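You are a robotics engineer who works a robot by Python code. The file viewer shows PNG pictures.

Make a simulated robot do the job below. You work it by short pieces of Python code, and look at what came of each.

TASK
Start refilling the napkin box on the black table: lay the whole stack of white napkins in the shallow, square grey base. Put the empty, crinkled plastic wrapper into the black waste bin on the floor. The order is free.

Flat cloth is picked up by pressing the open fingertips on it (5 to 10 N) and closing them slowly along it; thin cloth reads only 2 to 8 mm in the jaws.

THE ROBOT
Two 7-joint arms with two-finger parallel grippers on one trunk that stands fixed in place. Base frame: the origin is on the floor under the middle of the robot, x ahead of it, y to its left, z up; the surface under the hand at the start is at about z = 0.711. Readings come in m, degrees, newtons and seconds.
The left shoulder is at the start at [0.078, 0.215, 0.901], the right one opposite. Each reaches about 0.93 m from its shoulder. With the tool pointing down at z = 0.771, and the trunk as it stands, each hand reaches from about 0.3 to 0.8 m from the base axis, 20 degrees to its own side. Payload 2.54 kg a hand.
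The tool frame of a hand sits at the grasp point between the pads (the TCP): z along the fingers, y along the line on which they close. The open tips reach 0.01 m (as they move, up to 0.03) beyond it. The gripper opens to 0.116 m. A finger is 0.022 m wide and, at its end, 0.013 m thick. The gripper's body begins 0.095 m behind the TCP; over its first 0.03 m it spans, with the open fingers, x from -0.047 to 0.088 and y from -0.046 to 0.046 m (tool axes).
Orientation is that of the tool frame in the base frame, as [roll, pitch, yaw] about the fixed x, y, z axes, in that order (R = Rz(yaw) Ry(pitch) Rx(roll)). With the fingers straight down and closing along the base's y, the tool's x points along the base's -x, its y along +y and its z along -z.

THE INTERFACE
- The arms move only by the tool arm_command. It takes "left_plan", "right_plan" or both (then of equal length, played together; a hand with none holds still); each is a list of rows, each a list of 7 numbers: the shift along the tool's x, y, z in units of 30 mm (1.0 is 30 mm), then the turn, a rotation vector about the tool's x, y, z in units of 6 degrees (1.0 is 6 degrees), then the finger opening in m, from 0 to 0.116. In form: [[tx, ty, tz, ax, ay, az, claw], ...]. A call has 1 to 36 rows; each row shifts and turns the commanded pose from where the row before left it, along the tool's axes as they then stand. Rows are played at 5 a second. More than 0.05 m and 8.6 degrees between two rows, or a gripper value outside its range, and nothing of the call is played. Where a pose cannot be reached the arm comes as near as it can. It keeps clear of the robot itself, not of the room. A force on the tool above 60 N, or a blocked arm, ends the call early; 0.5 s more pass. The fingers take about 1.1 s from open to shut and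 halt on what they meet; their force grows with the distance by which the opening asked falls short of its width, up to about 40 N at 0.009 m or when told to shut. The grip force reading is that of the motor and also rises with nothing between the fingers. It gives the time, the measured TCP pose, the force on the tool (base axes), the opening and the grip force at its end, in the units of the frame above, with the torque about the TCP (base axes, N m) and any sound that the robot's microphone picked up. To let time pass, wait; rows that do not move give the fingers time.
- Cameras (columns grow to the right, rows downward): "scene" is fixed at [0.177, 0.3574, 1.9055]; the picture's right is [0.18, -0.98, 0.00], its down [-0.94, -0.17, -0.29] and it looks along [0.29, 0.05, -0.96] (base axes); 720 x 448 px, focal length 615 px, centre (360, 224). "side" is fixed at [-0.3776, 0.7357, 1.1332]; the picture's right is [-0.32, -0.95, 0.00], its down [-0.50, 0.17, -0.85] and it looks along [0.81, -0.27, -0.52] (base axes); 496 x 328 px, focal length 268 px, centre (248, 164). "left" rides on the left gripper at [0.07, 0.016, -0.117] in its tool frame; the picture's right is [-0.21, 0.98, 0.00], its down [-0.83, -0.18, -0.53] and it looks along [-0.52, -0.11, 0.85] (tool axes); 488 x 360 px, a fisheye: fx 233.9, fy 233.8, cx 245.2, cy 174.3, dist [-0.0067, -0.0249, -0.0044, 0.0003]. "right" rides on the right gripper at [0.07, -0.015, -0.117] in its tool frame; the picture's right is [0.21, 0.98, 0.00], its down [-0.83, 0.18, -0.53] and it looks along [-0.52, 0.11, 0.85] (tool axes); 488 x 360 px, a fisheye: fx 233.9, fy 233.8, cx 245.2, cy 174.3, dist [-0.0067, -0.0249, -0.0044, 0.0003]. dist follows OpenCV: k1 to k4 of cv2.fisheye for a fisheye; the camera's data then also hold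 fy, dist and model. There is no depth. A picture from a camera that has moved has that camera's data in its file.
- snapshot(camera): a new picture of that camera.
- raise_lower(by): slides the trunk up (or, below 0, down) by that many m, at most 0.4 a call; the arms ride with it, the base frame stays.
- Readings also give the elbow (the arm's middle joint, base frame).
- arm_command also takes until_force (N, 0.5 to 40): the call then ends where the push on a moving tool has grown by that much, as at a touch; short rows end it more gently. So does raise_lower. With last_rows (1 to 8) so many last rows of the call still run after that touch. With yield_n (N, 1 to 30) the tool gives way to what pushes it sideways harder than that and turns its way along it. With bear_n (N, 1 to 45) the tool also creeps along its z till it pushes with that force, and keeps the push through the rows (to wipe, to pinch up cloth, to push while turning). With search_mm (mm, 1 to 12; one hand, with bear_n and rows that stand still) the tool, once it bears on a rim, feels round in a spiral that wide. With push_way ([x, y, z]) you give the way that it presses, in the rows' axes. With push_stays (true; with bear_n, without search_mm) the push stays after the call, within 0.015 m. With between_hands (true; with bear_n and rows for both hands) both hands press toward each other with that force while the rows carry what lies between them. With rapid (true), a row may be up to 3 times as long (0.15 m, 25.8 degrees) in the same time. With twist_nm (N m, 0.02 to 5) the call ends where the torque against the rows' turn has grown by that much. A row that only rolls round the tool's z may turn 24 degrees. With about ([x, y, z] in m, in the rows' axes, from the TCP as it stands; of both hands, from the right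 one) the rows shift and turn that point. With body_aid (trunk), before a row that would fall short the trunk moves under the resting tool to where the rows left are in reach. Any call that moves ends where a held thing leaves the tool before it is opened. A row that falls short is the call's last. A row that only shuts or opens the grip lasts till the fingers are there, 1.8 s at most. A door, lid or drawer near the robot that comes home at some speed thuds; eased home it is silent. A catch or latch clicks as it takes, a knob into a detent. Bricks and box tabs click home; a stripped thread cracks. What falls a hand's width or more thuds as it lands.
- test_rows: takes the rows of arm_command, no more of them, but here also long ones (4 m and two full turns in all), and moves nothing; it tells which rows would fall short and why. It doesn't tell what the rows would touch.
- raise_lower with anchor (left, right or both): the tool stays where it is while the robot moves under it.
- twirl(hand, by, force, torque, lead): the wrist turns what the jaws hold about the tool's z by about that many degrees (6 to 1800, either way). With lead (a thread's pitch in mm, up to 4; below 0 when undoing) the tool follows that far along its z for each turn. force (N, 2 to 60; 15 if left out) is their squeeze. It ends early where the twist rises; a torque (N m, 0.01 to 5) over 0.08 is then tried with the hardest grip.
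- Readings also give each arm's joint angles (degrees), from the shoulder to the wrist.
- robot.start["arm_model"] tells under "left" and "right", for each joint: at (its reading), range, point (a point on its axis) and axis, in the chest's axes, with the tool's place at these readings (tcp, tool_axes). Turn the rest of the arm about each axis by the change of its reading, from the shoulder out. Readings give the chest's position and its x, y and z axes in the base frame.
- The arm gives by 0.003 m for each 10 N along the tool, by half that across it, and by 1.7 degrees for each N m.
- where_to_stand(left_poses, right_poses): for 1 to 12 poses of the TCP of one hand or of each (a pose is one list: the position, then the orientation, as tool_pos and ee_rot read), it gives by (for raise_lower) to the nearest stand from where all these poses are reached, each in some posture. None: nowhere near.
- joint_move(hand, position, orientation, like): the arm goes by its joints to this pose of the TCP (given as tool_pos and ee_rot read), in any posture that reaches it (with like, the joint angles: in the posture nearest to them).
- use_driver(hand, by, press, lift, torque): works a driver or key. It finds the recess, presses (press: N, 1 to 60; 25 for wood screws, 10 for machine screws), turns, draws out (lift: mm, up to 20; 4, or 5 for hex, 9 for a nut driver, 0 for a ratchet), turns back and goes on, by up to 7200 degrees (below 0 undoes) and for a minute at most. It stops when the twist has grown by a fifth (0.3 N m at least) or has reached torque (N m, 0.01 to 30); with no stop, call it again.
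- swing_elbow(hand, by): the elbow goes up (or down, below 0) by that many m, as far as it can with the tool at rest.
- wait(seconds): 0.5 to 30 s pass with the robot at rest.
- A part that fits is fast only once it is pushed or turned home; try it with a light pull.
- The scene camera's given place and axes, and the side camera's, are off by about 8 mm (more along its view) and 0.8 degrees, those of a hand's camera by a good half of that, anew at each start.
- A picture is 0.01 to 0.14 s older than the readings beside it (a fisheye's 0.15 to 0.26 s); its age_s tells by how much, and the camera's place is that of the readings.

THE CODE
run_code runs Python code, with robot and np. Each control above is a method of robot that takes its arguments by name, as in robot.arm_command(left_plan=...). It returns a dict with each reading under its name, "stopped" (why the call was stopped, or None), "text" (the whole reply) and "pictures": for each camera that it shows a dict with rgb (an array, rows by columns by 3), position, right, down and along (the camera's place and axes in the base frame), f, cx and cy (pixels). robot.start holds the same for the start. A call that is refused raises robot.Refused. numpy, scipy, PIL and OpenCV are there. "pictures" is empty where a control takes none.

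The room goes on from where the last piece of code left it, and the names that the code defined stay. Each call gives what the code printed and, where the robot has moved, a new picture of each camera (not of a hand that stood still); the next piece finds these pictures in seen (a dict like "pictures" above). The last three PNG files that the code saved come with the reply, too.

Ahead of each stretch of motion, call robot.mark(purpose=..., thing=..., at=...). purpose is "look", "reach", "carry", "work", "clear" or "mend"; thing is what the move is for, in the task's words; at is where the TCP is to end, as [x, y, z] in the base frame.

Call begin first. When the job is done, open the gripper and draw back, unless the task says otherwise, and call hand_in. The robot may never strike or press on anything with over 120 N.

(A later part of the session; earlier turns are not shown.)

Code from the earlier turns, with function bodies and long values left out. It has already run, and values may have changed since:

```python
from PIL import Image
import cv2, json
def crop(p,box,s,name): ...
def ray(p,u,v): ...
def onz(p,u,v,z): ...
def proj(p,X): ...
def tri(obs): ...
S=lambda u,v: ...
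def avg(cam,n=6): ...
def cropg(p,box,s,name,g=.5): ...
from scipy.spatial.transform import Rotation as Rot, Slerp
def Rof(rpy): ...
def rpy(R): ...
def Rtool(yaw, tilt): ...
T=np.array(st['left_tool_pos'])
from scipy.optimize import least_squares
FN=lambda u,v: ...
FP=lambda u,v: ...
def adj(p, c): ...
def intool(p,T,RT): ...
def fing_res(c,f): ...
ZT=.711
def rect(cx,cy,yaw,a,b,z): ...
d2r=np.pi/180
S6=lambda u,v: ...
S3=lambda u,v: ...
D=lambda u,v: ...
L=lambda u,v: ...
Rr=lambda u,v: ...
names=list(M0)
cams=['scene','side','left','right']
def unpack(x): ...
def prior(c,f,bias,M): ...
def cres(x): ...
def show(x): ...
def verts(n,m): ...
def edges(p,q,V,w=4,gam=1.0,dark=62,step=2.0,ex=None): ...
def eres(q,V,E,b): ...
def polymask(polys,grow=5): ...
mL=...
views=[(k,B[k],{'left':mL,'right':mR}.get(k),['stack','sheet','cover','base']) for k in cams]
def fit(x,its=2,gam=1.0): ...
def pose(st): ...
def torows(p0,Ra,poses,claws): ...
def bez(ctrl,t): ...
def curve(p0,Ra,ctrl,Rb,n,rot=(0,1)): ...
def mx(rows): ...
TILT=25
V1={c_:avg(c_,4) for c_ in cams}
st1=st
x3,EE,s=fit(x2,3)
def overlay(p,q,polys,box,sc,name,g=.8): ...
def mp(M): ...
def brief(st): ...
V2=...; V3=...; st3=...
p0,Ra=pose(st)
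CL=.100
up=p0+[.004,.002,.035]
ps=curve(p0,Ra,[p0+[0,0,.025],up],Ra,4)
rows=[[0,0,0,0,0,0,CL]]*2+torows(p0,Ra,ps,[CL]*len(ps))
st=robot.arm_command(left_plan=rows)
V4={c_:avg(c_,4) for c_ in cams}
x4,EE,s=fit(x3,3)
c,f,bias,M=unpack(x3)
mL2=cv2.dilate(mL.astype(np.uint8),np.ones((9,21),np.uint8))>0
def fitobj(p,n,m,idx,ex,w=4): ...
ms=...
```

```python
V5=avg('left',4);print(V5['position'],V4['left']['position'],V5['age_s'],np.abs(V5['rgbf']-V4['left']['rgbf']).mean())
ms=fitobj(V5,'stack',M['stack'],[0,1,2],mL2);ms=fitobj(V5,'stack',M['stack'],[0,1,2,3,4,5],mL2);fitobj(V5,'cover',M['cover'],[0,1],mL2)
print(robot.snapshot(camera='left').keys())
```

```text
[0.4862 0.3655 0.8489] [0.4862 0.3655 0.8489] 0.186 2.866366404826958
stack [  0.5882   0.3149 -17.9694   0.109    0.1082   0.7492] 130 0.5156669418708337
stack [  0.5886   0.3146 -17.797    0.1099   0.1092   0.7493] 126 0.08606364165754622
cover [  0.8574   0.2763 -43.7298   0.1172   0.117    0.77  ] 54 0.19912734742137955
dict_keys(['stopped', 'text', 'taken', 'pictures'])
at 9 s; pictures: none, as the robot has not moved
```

```python
p0,Ra=pose(st)
Rg=Rtool(ms[2]/d2r,TILT);G=np.r_[ms[:2],.739]
robot.mark(purpose='mend',thing='stack of white napkins',at=G.tolist())
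ps=curve(p0,Ra,[G+[0,0,.025],G],Rg,5,(0,.5));rows=[[0,0,0,0,0,0,.116]]+torows(p0,Ra,ps,[.116]*len(ps))
st=robot.arm_command(left_plan=rows,until_force=5);brief(st)
if not st['stopped']:
    st=robot.arm_command(left_plan=[[0,0,0,0,0,0,.110]]*2);brief(st)
    st=robot.arm_command(left_plan=[[0,0,0,0,0,0,.099]]*4);brief(st)
```

```text
{'stopped': None, 'time_s': 11.9, 'left_tool_pos': [0.59, 0.3155, 0.7386], 'left_ee_rot': [-179.5, 24.9, 162.7], 'left_contact_force': [-1.2, -0.4, 0.1], 'left_moment': [0.0, -0.02, 0.01], 'left_width': 0.1156, 'left_finger_force': 0.1} []
{'stopped': None, 'time_s': 12.8, 'left_tool_pos': [0.5893, 0.3158, 0.7383], 'left_ee_rot': [-179.5, 24.9, 162.7], 'left_contact_force': [-0.1, -0.4, 1.1], 'left_moment': [0.0, 0.01, 0.0], 'left_width': 0.1099, 'left_finger_force': 0.1} []
{'stopped': None, 'time_s': 14.4, 'left_tool_pos': [0.5893, 0.3156, 0.741], 'left_ee_rot': [-179.5, 24.9, 162.7], 'left_contact_force': [-1.1, 0.9, 4.3], 'left_moment': [-0.01, 0.0, -0.02], 'left_width': 0.1008, 'left_finger_force': 9.6} []
at 14 s; pictures: scene, left, side
```

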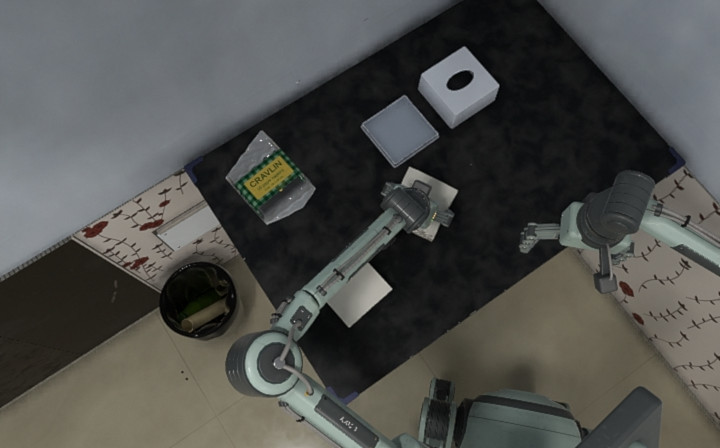

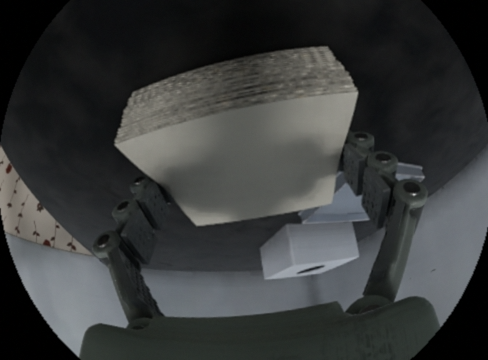

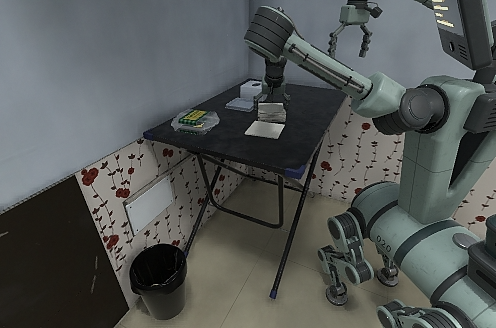

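```python
print(st['text'])
V6={c_:avg(c_,4) for c_ in ('left','side')}
overlay(V6['left'],adj(V6['left'],c['left']),mp({**M,'stack':ms})[:2],(80,10,440,300),4,'a.png')
cropg(V6['side'],(200,60,320,150),9,'b.png',.8)
```

```text
time_s: 14.4
left_tool_pos: [0.5893, 0.3156, 0.741]
left_ee_rot: [-179.5, 24.9, 162.7]
left_contact_force: [-1.1, 0.9, 4.3]
left_mean force: [-0.48, 0.16, 2.23]
left_moment: [-0.01, 0.0, -0.02]
left_width: 0.1008
left_finger_force: 9.6
left_joint angles: [-34.2, 124.8, 26.0, 107.3, 107.3, -46.0, 17.3]
left_elbow: [0.2114, 0.499, 1.0587]
right_tool_pos: [0.4734, 0.0827, 0.9558]
right_ee_rot: [179.8, 0.0, -179.9]
right_contact_force: [0.3, 0.2, -0.1]
right_mean force: [0.15, 0.03, -0.05]
right_moment: [0.0, 0.0, -0.01]
right_width: 0.1163
right_finger_force: 0.1
right_joint angles: [123.1, 5.2, -85.4, 74.3, 120.6, -105.0, 74.5]
right_elbow: [0.3696, -0.228, 1.0938]
left joints allow a turn about the tool's z of: [190.0, -180.0]
trunk travel left (down, up): [-0.137, 0.152]
chest position: [0.0478, -0.0002, 0.9002]
chest axes: [[1.0, 0.0, 0.0005], [0.0, 1.0, 0.0002], [-0.0005, -0.0002, 1.0]]
at 14 s; pictures: a.png, b.png
```

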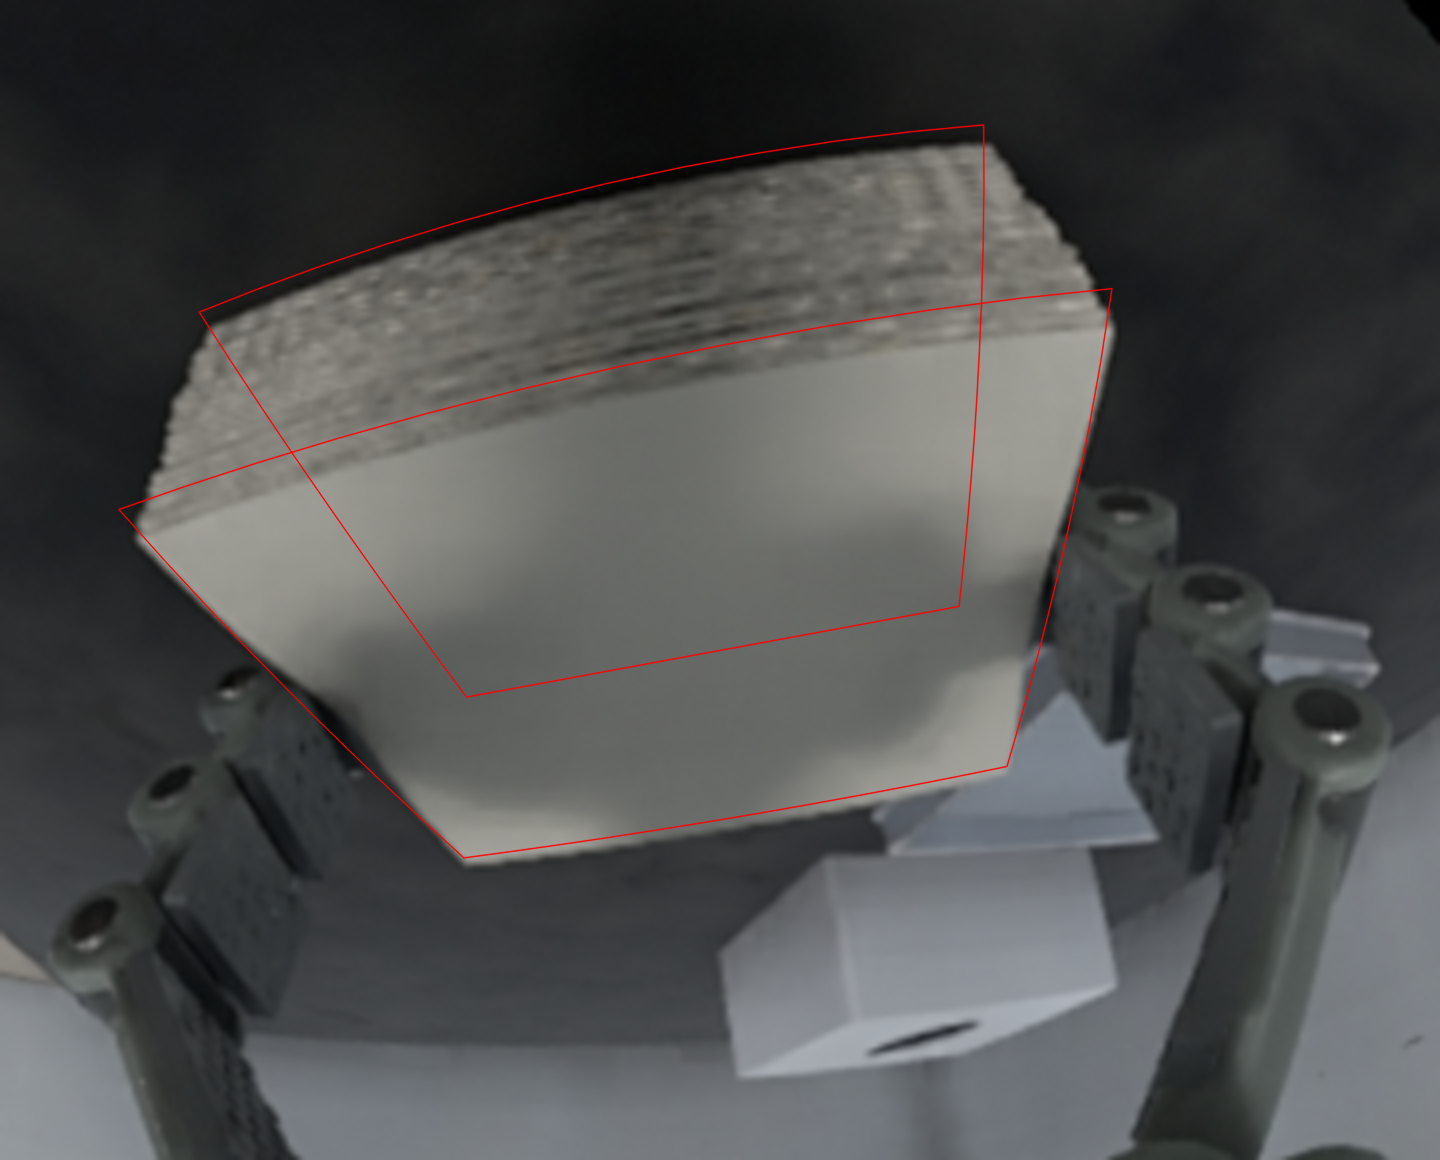

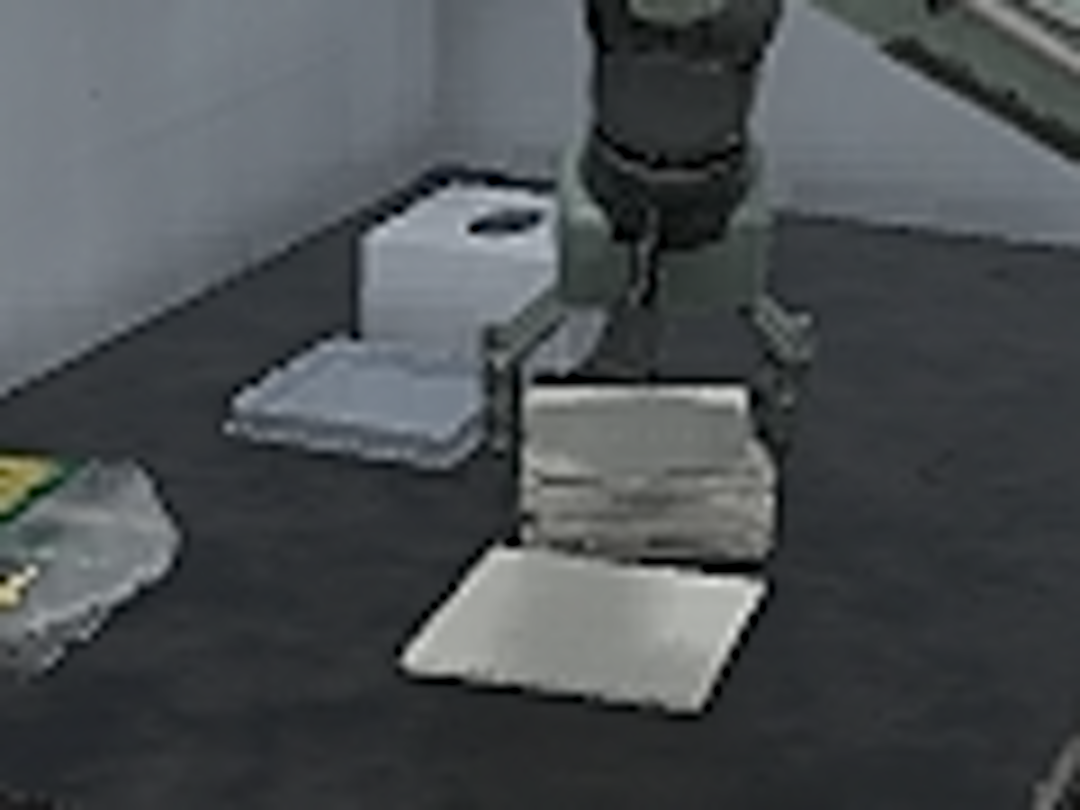

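```python
p0,Ra=pose(st);CL=.099
dy=M['base'][2]-(-17.5*d2r)
Rp=Rot.from_euler('z',dy).as_matrix()@Ra
H=np.r_[M['base'][:2],.766]
robot.mark(purpose='carry',thing='stack of white napkins',at=[*M['base'][:2].tolist(),.744])
ps=curve(p0,Ra,[p0+[0,0,.07],H+[-.02,-.008,.04],H],Rp,13,(.15,.9));rows=torows(p0,Ra,ps,[CL]*len(ps));print(mx(rows),np.array([q[0] for q in ps]))
st=robot.arm_command(left_plan=rows+[[0,0,0,0,0,0,CL]]*2);brief(st);print(st.get('left_mean force'))
V7={c_:avg(c_,4) for c_ in cams};st7=st
overlay(V7['left'],adj(V7['left'],c['left']),mp(M)[2:],(80,0,440,300),4,'a.png')
cropg(V7['side'],(200,60,320,150),9,'b.png',.8)
cropg(V7['scene'],(340,70,470,190),9,'c.png',.8)
```

```text
(13, np.float64(23.7), np.float64(3.9)) [[0.5894 0.3156 0.7445]
 [0.591  0.3163 0.7539]
 [0.5973 0.3189 0.7669]
 [0.61   0.3241 0.7793]
 [0.628  0.3315 0.7883]
 [0.6488 0.3401 0.7934]
 [0.6707 0.3491 0.7951]
 [0.692  0.3579 0.7937]
 [0.7115 0.3659 0.7896]
 [0.7277 0.3725 0.7834]
 [0.7393 0.3773 0.7758]
 [0.7456 0.3798 0.7689]
 [0.7473 0.3805 0.766 ]]
{'stopped': None, 'time_s': 17.7, 'left_tool_pos': [0.7497, 0.3807, 0.7655], 'left_ee_rot': [-179.8, 25.0, 137.0], 'left_contact_force': [0.4, 0.4, -1.1], 'left_moment': [0.01, 0.0, 0.05], 'left_width': 0.1002, 'left_finger_force': 7.8} []
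[0.28, -0.2, -0.16]
at 18 s; pictures: scene, left, side, a.png, b.png, c.png
```

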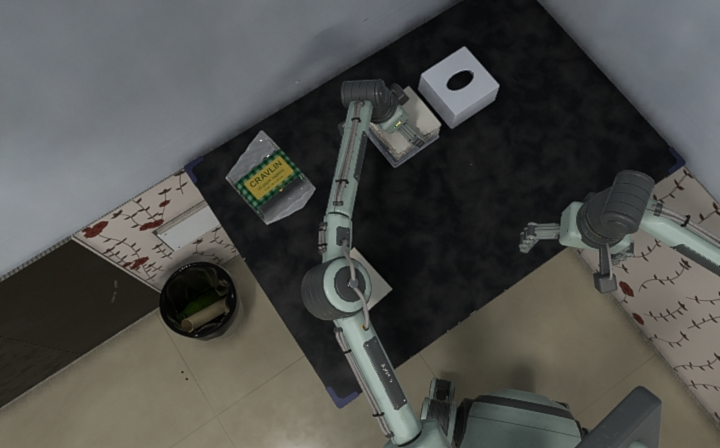

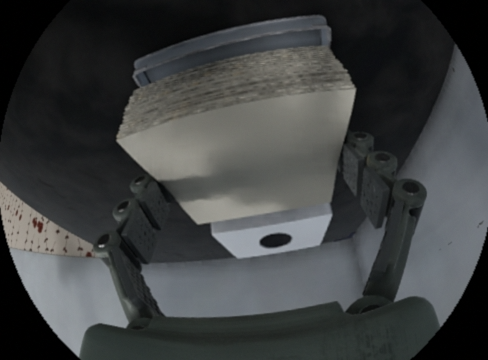

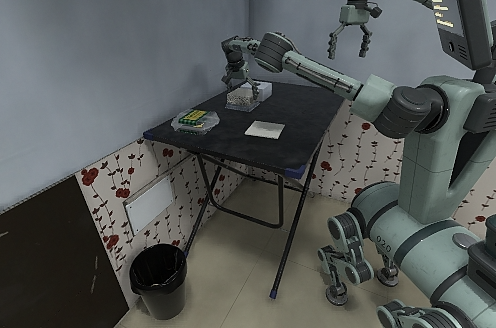

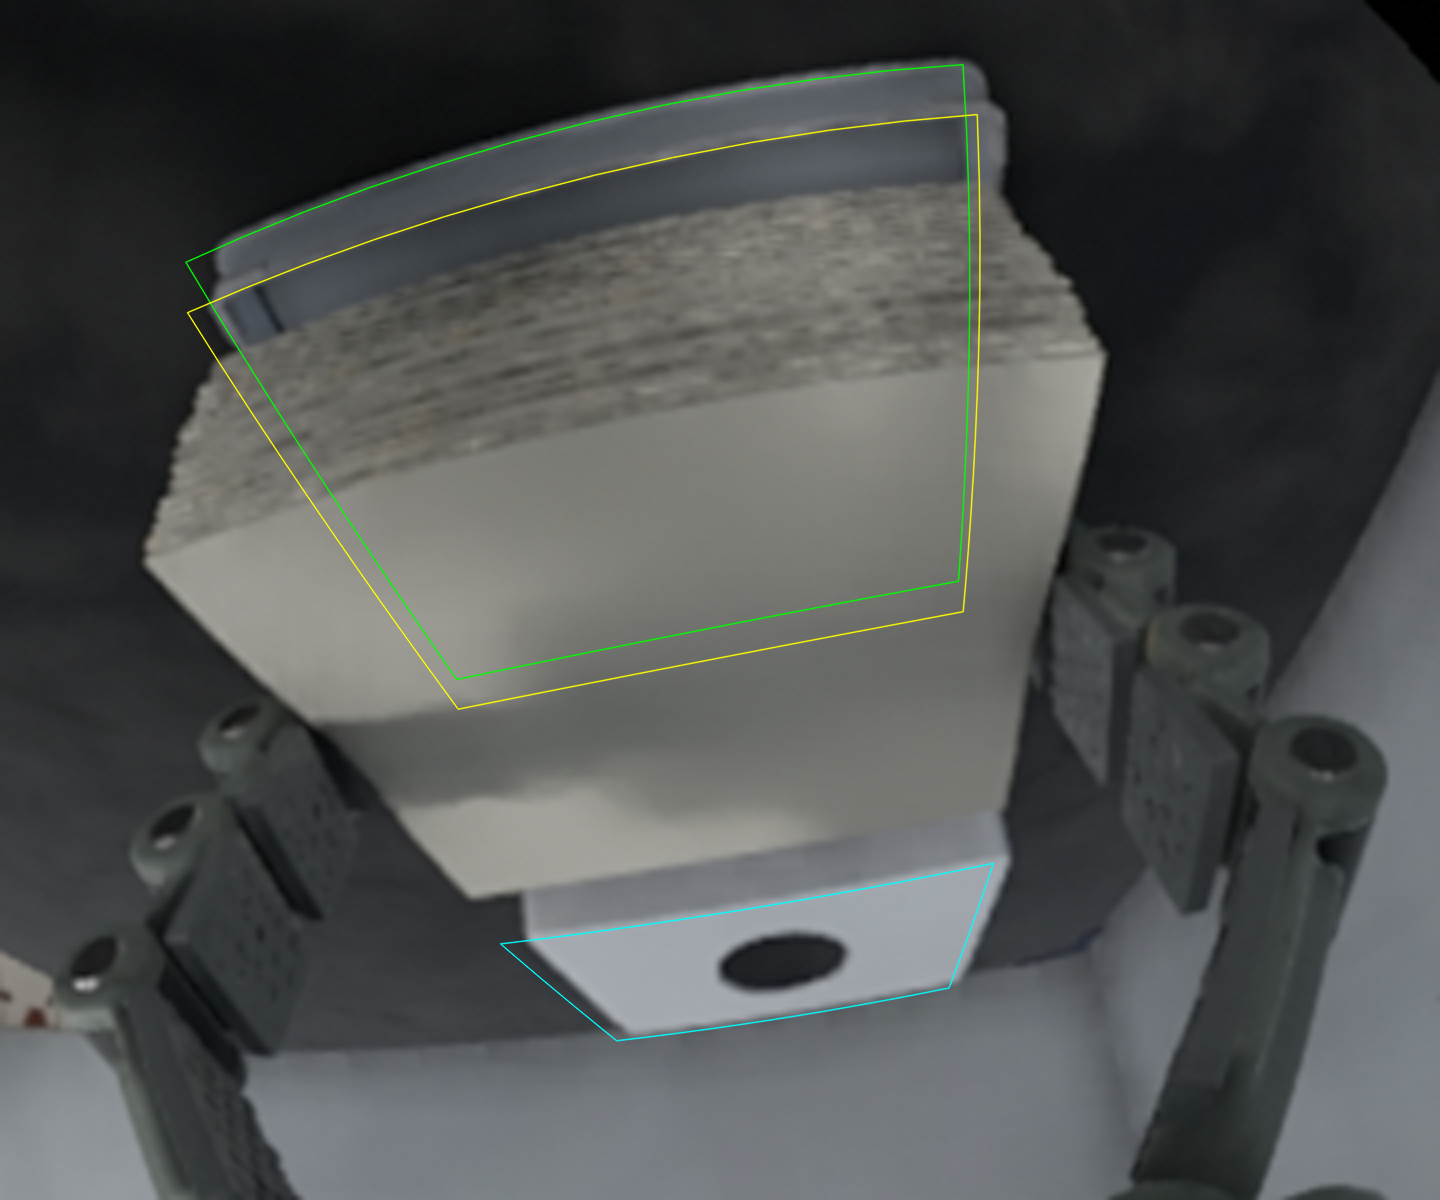

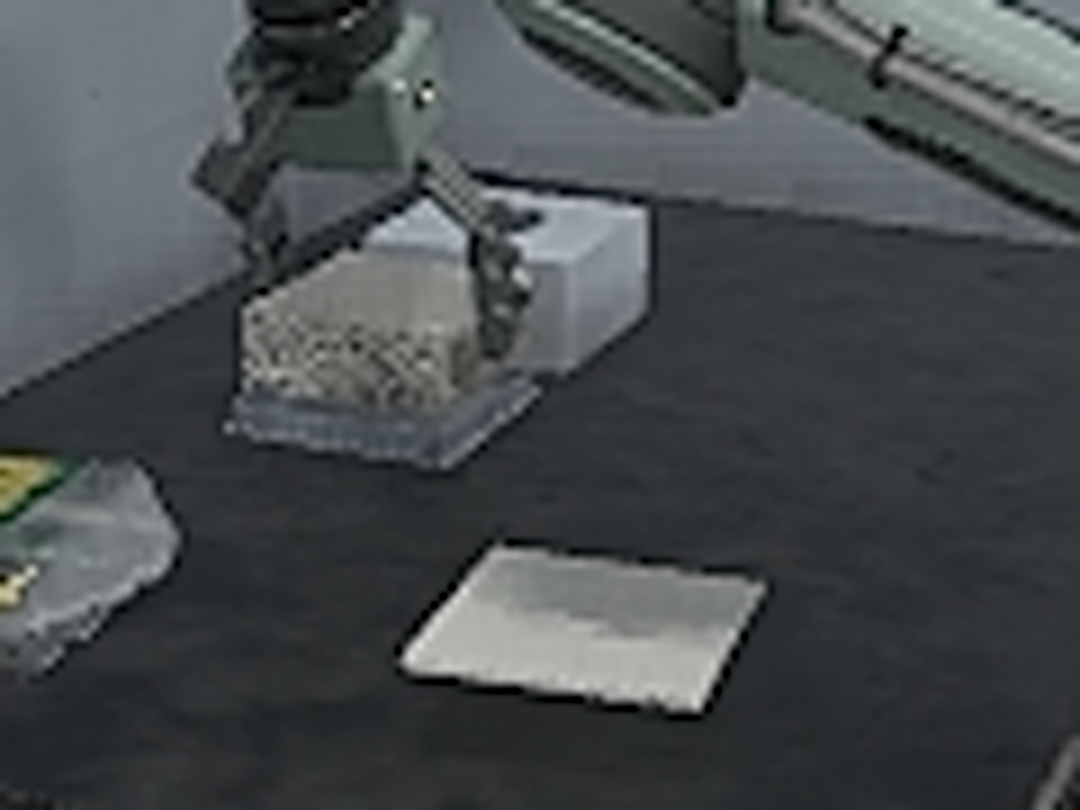

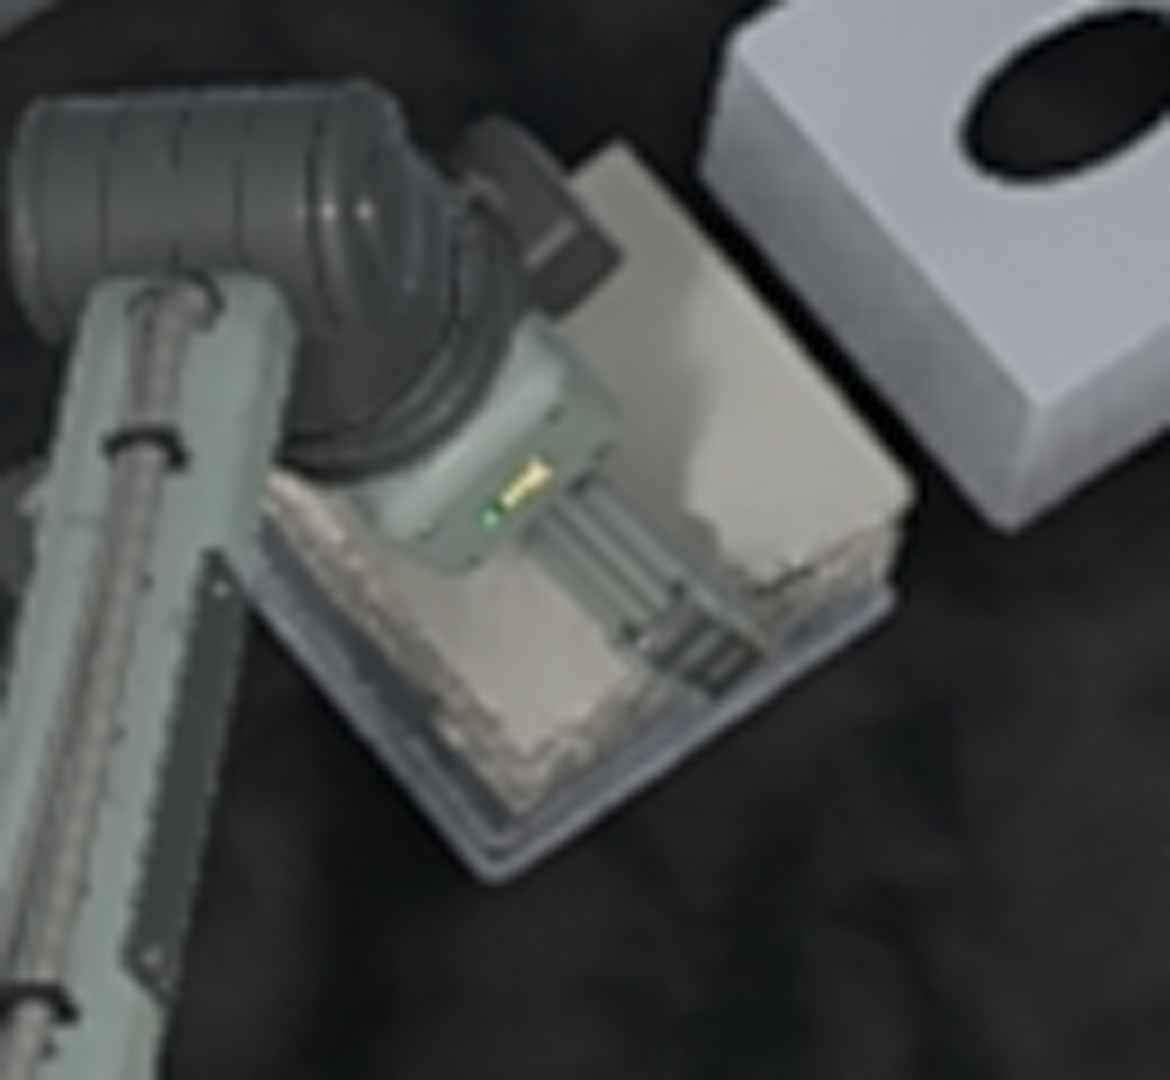

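```python
V7={c_:avg(c_,8) for c_ in cams}
def tiles(items,name,sc=12,half=28,g=.75):
    ims=[]
    for p,u,v in items:
        a=p['rgbf'].astype(np.float32)[v-half:v+half,u-half:u+half]
        a=cv2.resize(a,None,fx=sc,fy=sc,interpolation=cv2.INTER_CUBIC).clip(0,255);a=(255*(a/a.max())**g).astype(np.uint8).copy()
        for k in range(u-half,u+half):
            if k%10==0: x=int((k-u+half+.5)*sc);cv2.line(a,(x,0),(x,10),(255,255,0));cv2.putText(a,str(k),(x+2,20),0,.45,(255,255,0))
        for k in range(v-half,v+half):
            if k%10==0: y=int((k-v+half+.5)*sc);cv2.line(a,(0,y),(10,y),(255,255,0));cv2.putText(a,str(k),(12,y+4),0,.45,(255,255,0))
        ims.append(a)
    if len(ims)%2: ims.append(ims[0]*0)
    Image.fromarray(np.vstack([np.hstack(ims[i:i+2]) for i in range(0,len(ims),2)])).save(name)
cropg(V7['left'],(105,40,205,150),10,'a.png',.65)
cropg(V7['left'],(275,0,375,110),10,'b.png',.65)
cropg(V7['right'],(280,190,390,280),10,'c.png',.75)
```

```text
at 18 s; pictures: a.png, b.png, c.png
```

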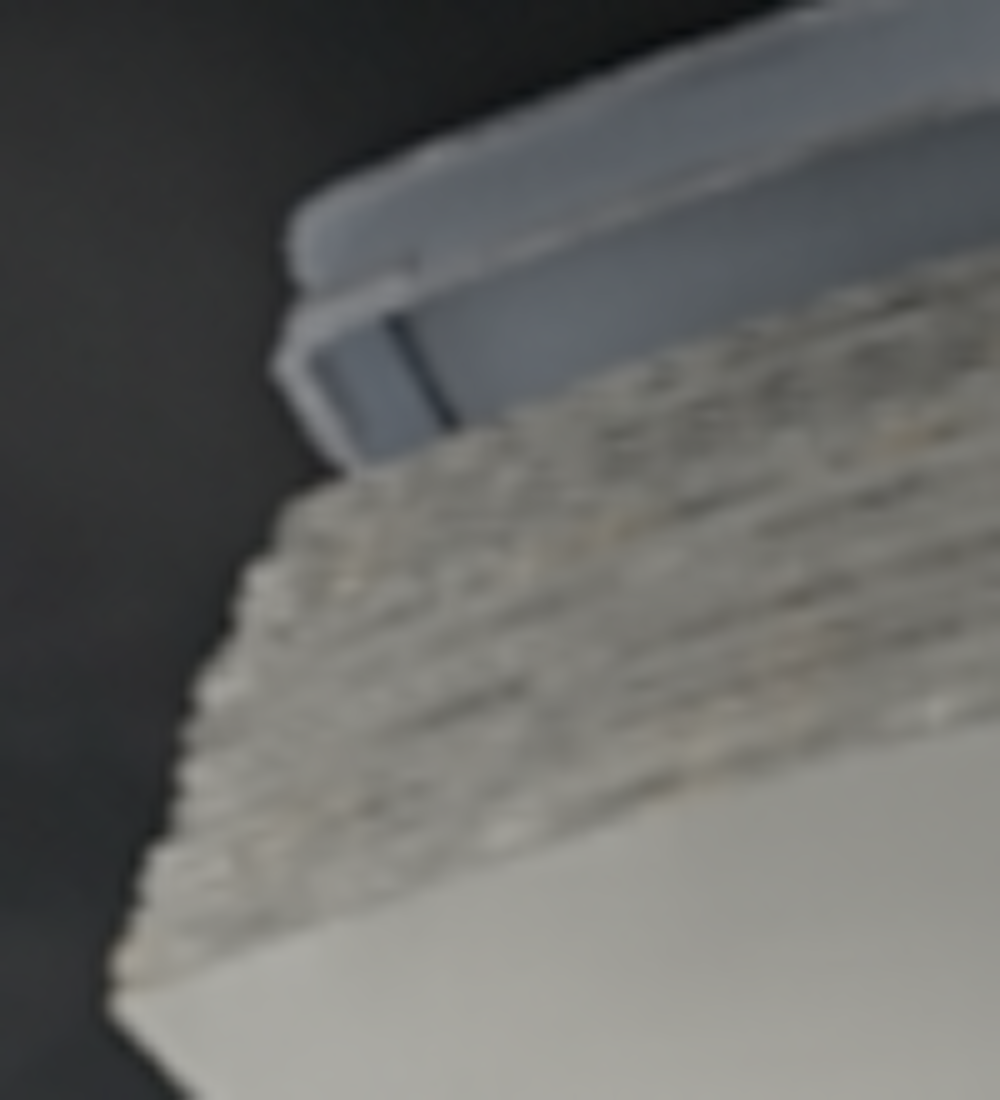

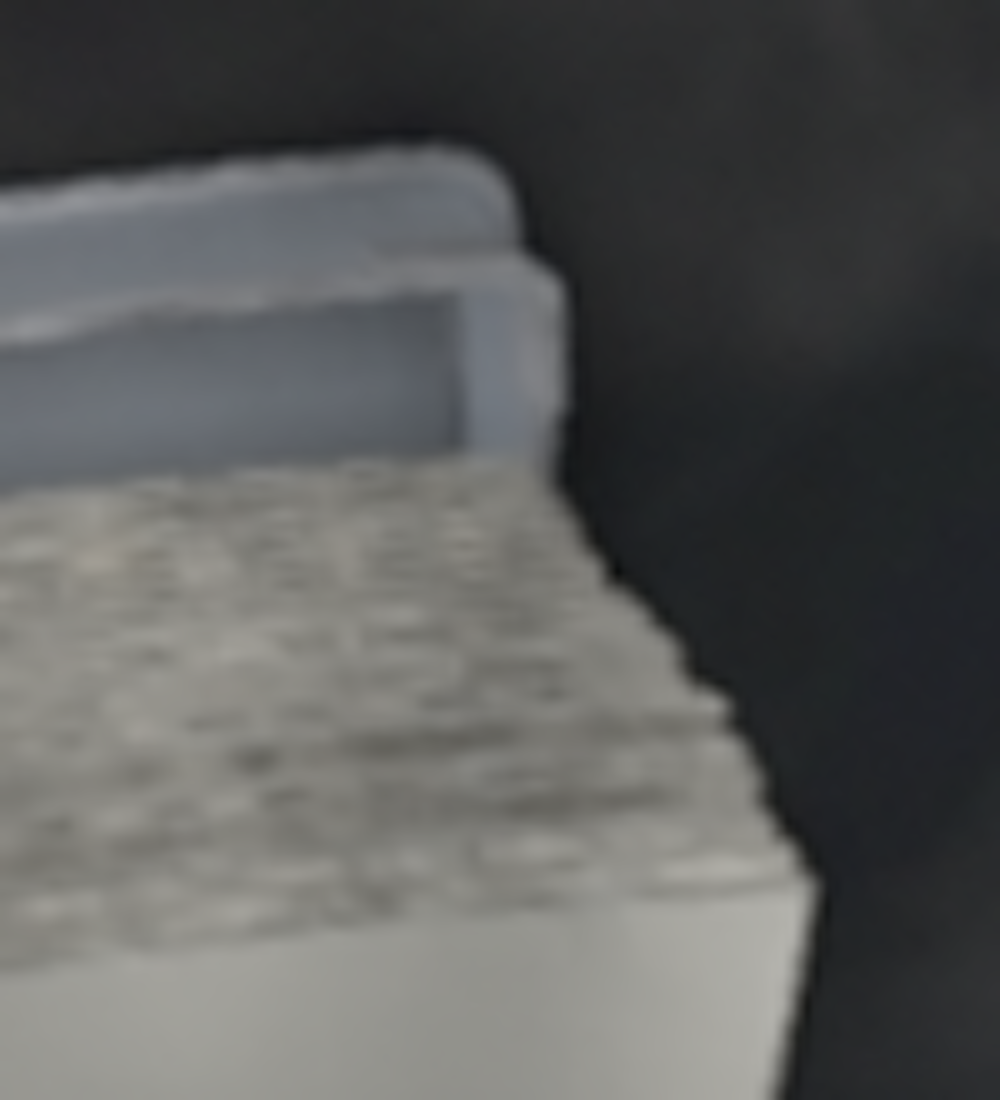

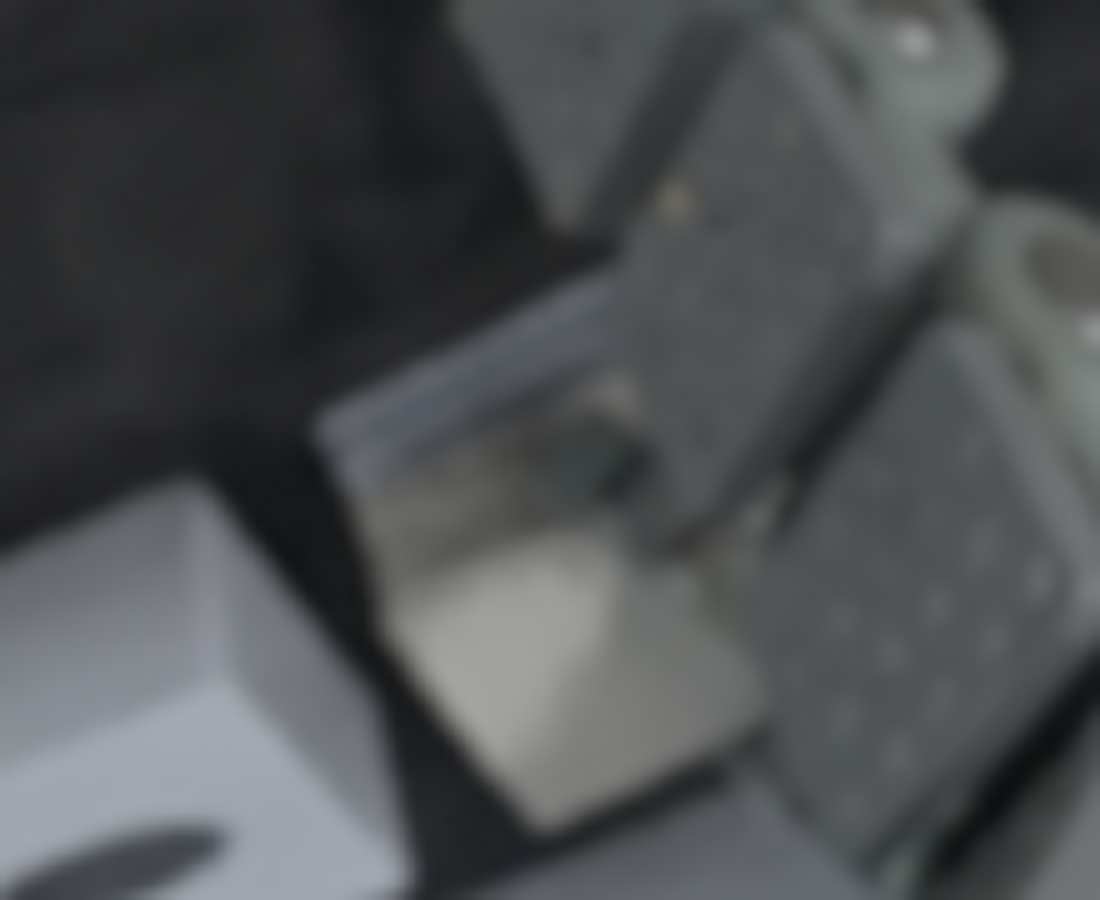

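```python
def world_adj(p,e,piv):
    R_=Rot.from_rotvec(e[3:]).as_matrix();q=dict(p);q['position']=piv+R_@(p['position']-piv)+e[:3]
    for k in('right','down','along'): q[k]=R_@p[k]
    return q
T7,R7=pose(st7)
mS=mL2|polymask([[(133,89),(328,45),(357,88),(330,202),(197,224),(115,140)]],4)
vw=views[:5]+[('left',V7['left'],mS,['cover','base'])]
piv={2:T,4:pose(st1)[0],5:T7};order=[2,4,5]
def held(h):
    R_=Rot.from_euler('xyz',h[3:6]).as_matrix()
    return (rect(0,0,0,h[6],h[7],h[8])@R_.T+h[:3]),(rect(0,0,0,h[6],h[9],0)@R_.T+h[:3])
n0=len(x3)
def parts(y):
    c,f,bias,M=unpack(y[:n0]);e=y[n0:n0+18].reshape(3,6);h=y[n0+18:n0+28];ri=y[n0+28:]
    Q=[adj(p,c[k]) for k,p,_,_ in vw]
    for i,vi in enumerate(order): Q[vi]=world_adj(Q[vi],e[i],piv[vi])
    return c,f,bias,M,e,h,ri,Q
def lined(q,A_,B_,uv):
    o,d=ray(q,*uv);n_=np.cross(A_-o,B_-o);return d@n_/np.linalg.norm(n_)*q['f']
def extra(y):
    c,f,bias,M,e,h,ri,Q=parts(y);top,bot=held(h);b=M['base'];q=Q[5]
    rim=rect(*b[:3],ri[0],ri[0],b[8]);fl=rect(*b[:3],ri[0],ri[0],ri[1]);cv_=rect(*M['cover'][:6])
    o=[(q,rim[2],(135.3,74.7)),(q,rim[3],(326.5,28.8)),(q,bot[2],(133,89.5)),(q,top[2],(115.3,140)),(q,bot[3],(328.5,45.3)),(q,top[3],(356.5,88)),(q,top[1],(197.5,224)),(q,top[0],(330.3,202)),
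       (Q[0],top[0],(408.4,84.9)),(Q[0],top[1],(441.1,123.9)),(Q[0],bot[2],(397.3,160.4)),(Q[0],bot[1],(438.4,131.9)),(Q[3],top[0],(333.5,273)),(Q[3],top[1],(318.2,251.8)),
       (q,cv_[2],(211.3,233)),(q,cv_[3],(332,213.5)),(q,cv_[1],(237,258)),(q,cv_[0],(319.5,245))]
    r_=np.concatenate([(proj(a,X)[0]-uv)/.5 for a,X,uv in o])
    l_=[lined(q,rim[2],rim[1],(140.5,86)),lined(q,rim[2],rim[3],(164.5,63)),lined(q,rim[2],rim[3],(194.5,52.3)),lined(q,rim[2],rim[3],(304.5,30.3)),lined(q,fl[2],fl[1],(144,71.5)),lined(q,fl[2],fl[1],(149.5,82.3)),lined(q,fl[3],fl[0],(320.5,29.5)),lined(q,fl[3],fl[0],(321.3,44.5))]
    ms_=M['stack']
    pr=np.r_[(e/np.array([.003]*3+[.4*d2r]*3)).ravel(),(h[6]-ms_[3])/.001,(h[7]-ms_[4]+.002)/.002,(h[9]-ms_[4]+.001)/.002,(h[8]-(ms_[5]-ZT))/.001,h[3:5]/(3*d2r),(ri[0]-(b[6]-.003))/.001,(ri[1]-.714)/.002,(b[3]-b[4])/.0003,(b[6]-b[7])/.0003]
    return np.r_[r_,np.array(l_)/.5,pr]
y=np.r_[x3,np.zeros(12),[-.003,-.003,0,0,0,0],[.747,.378,.736,0,0,-43*d2r,.109,.106,.0385,.107],[.112,.714]]
for it in range(3):
    c_,f_,bias_,M_,e,h,ri,Q=parts(y);EE=[]
    for vi,(k,p,ex,obs) in enumerate(vw):
        for n in obs:
            E=edges(p,Q[vi],verts(n,M_[n]),ex=ex)
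            if len(E): EE.append((vi,n,E))
    def res(y):
        c_,f_,bias_,M_,e,h,ri,Q=parts(y);V={n:verts(n,M_[n]) for n in names}
        cr=cres(y[:n0]);cr[:134]*=.2
        return np.r_[np.concatenate([eres(Q[vi],V[n],E,bias_[vw[vi][0]])/.6 for vi,n,E in EE]),cr,extra(y)]
    s=least_squares(res,y,x_scale=.001,loss='soft_l1',max_nfev=15);y=s.x
c_,f_,bias_,M_,e,h,ri,Q=parts(y);show(y[:n0]);print(e[:,:3],e[:,3:]/d2r);print(h[:3],h[3:6]/d2r,h[6:],ri);print(extra(y).round(1))
b=M_['base'];Rb=Rot.from_euler('z',b[2]).as_matrix();top,bot=held(h)
print('bottom in base axes',(bot-[b[0],b[1],0])@Rb,'top',(top-[b[0],b[1],0])@Rb,'tcp',(T7+e[2,:3]-[b[0],b[1],0])@Rb)
pl=[(top,(255,0,0)),(bot,(255,0,0)),(rect(*b[:3],ri[0],ri[0],b[8]),(255,255,0)),(rect(*b[:5],ZT),(0,255,0)),(rect(*M_['cover'][:6]),(0,255,255))]
overlay(V7['left'],Q[5],pl,(100,0,380,270),5,'a.png');overlay(V7['side'],Q[1],pl,(215,70,285,120),16,'b.png');overlay(V7['scene'],Q[0],pl,(350,70,470,180),9,'c.png')
```

```text
scene [ 0.0027  0.0072 -0.0075] [ 0.1595 -0.326  -0.302 ] 0.46
side [-0.0027  0.0039  0.0068] [-0.2083  0.1268 -0.0777] 0.16
left [-0.0037  0.0032  0.0007] [-0.1696  0.0582  0.203 ] 0.23
right [ 0.0009 -0.0014  0.0022] [-0.6882 -0.4111  0.1908] 0.48
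stack [  0.5895   0.3149 -17.2876   0.1091   0.1083   0.7495]
sheet [  0.3938   0.4176 -37.6094   0.1098   0.1097   0.7515]
cover [  0.8616   0.2776 -43.6122   0.1173   0.1171   0.7704]
base [  0.7507   0.3834 -42.6232   0.1202   0.1202   0.7109   0.1144   0.1144
   0.726 ]
table [  0.6915   0.296  -44.7796   0.88     0.586    0.711 ]
tip z 0.008139236238794504
[[-0.0009 -0.0002  0.0002]
 [ 0.0028  0.0011 -0.0005]
 [ 0.0006  0.0001  0.0017]] [[ 0.1407 -0.0907  0.0225]
 [-0.0057  0.0456  0.056 ]
 [ 0.1175  0.2869 -0.1809]]
[0.7509 0.3787 0.7356] [  0.368    0.3189 -43.33  ] [0.1091 0.1081 0.0389 0.1105] [0.1128 0.7147]
[ 0.  -0.4  1.1 -0.9 -0.4  0.6 -0.1 -1.4 -1.5  0.1  0.5  0.5  0.3 -0.9
  0.5  0.2  0.5  0.3 -0.6 -1.  -0.4 -0.1  0.6  0.5  0.1 -0.5  0.3  1.5
 -2.3  0.7 -0.2 -0.6  0.3  0.2  0.2 -0.2  2.9 -0.2 -1.6 -0.1 -0.6  0.6
  0.1 -0.2 -0.3 -0.1  0.1  0.4 -0.2  0.1  0.9  0.4 -0.2 -0.   0.1  0.1
  0.2  0.   0.6  0.3  0.7 -0.5 -0.   0.9  1.6  0.4  0.1  0.1  1.4  0.3
  0.2  0. ]
bottom in base axes [[ 0.0585  0.0514  0.7356]
 [ 0.0572 -0.0591  0.7349]
 [-0.0519 -0.0578  0.7355]
 [-0.0505  0.0527  0.7362]] top [[ 0.0587  0.0499  0.7745]
 [ 0.0574 -0.0582  0.7738]
 [-0.0517 -0.0568  0.7745]
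 [-0.0503  0.0513  0.7751]] tcp [ 0.0014 -0.0021  0.7672]
at 18 s; pictures: a.png, b.png, c.png
```

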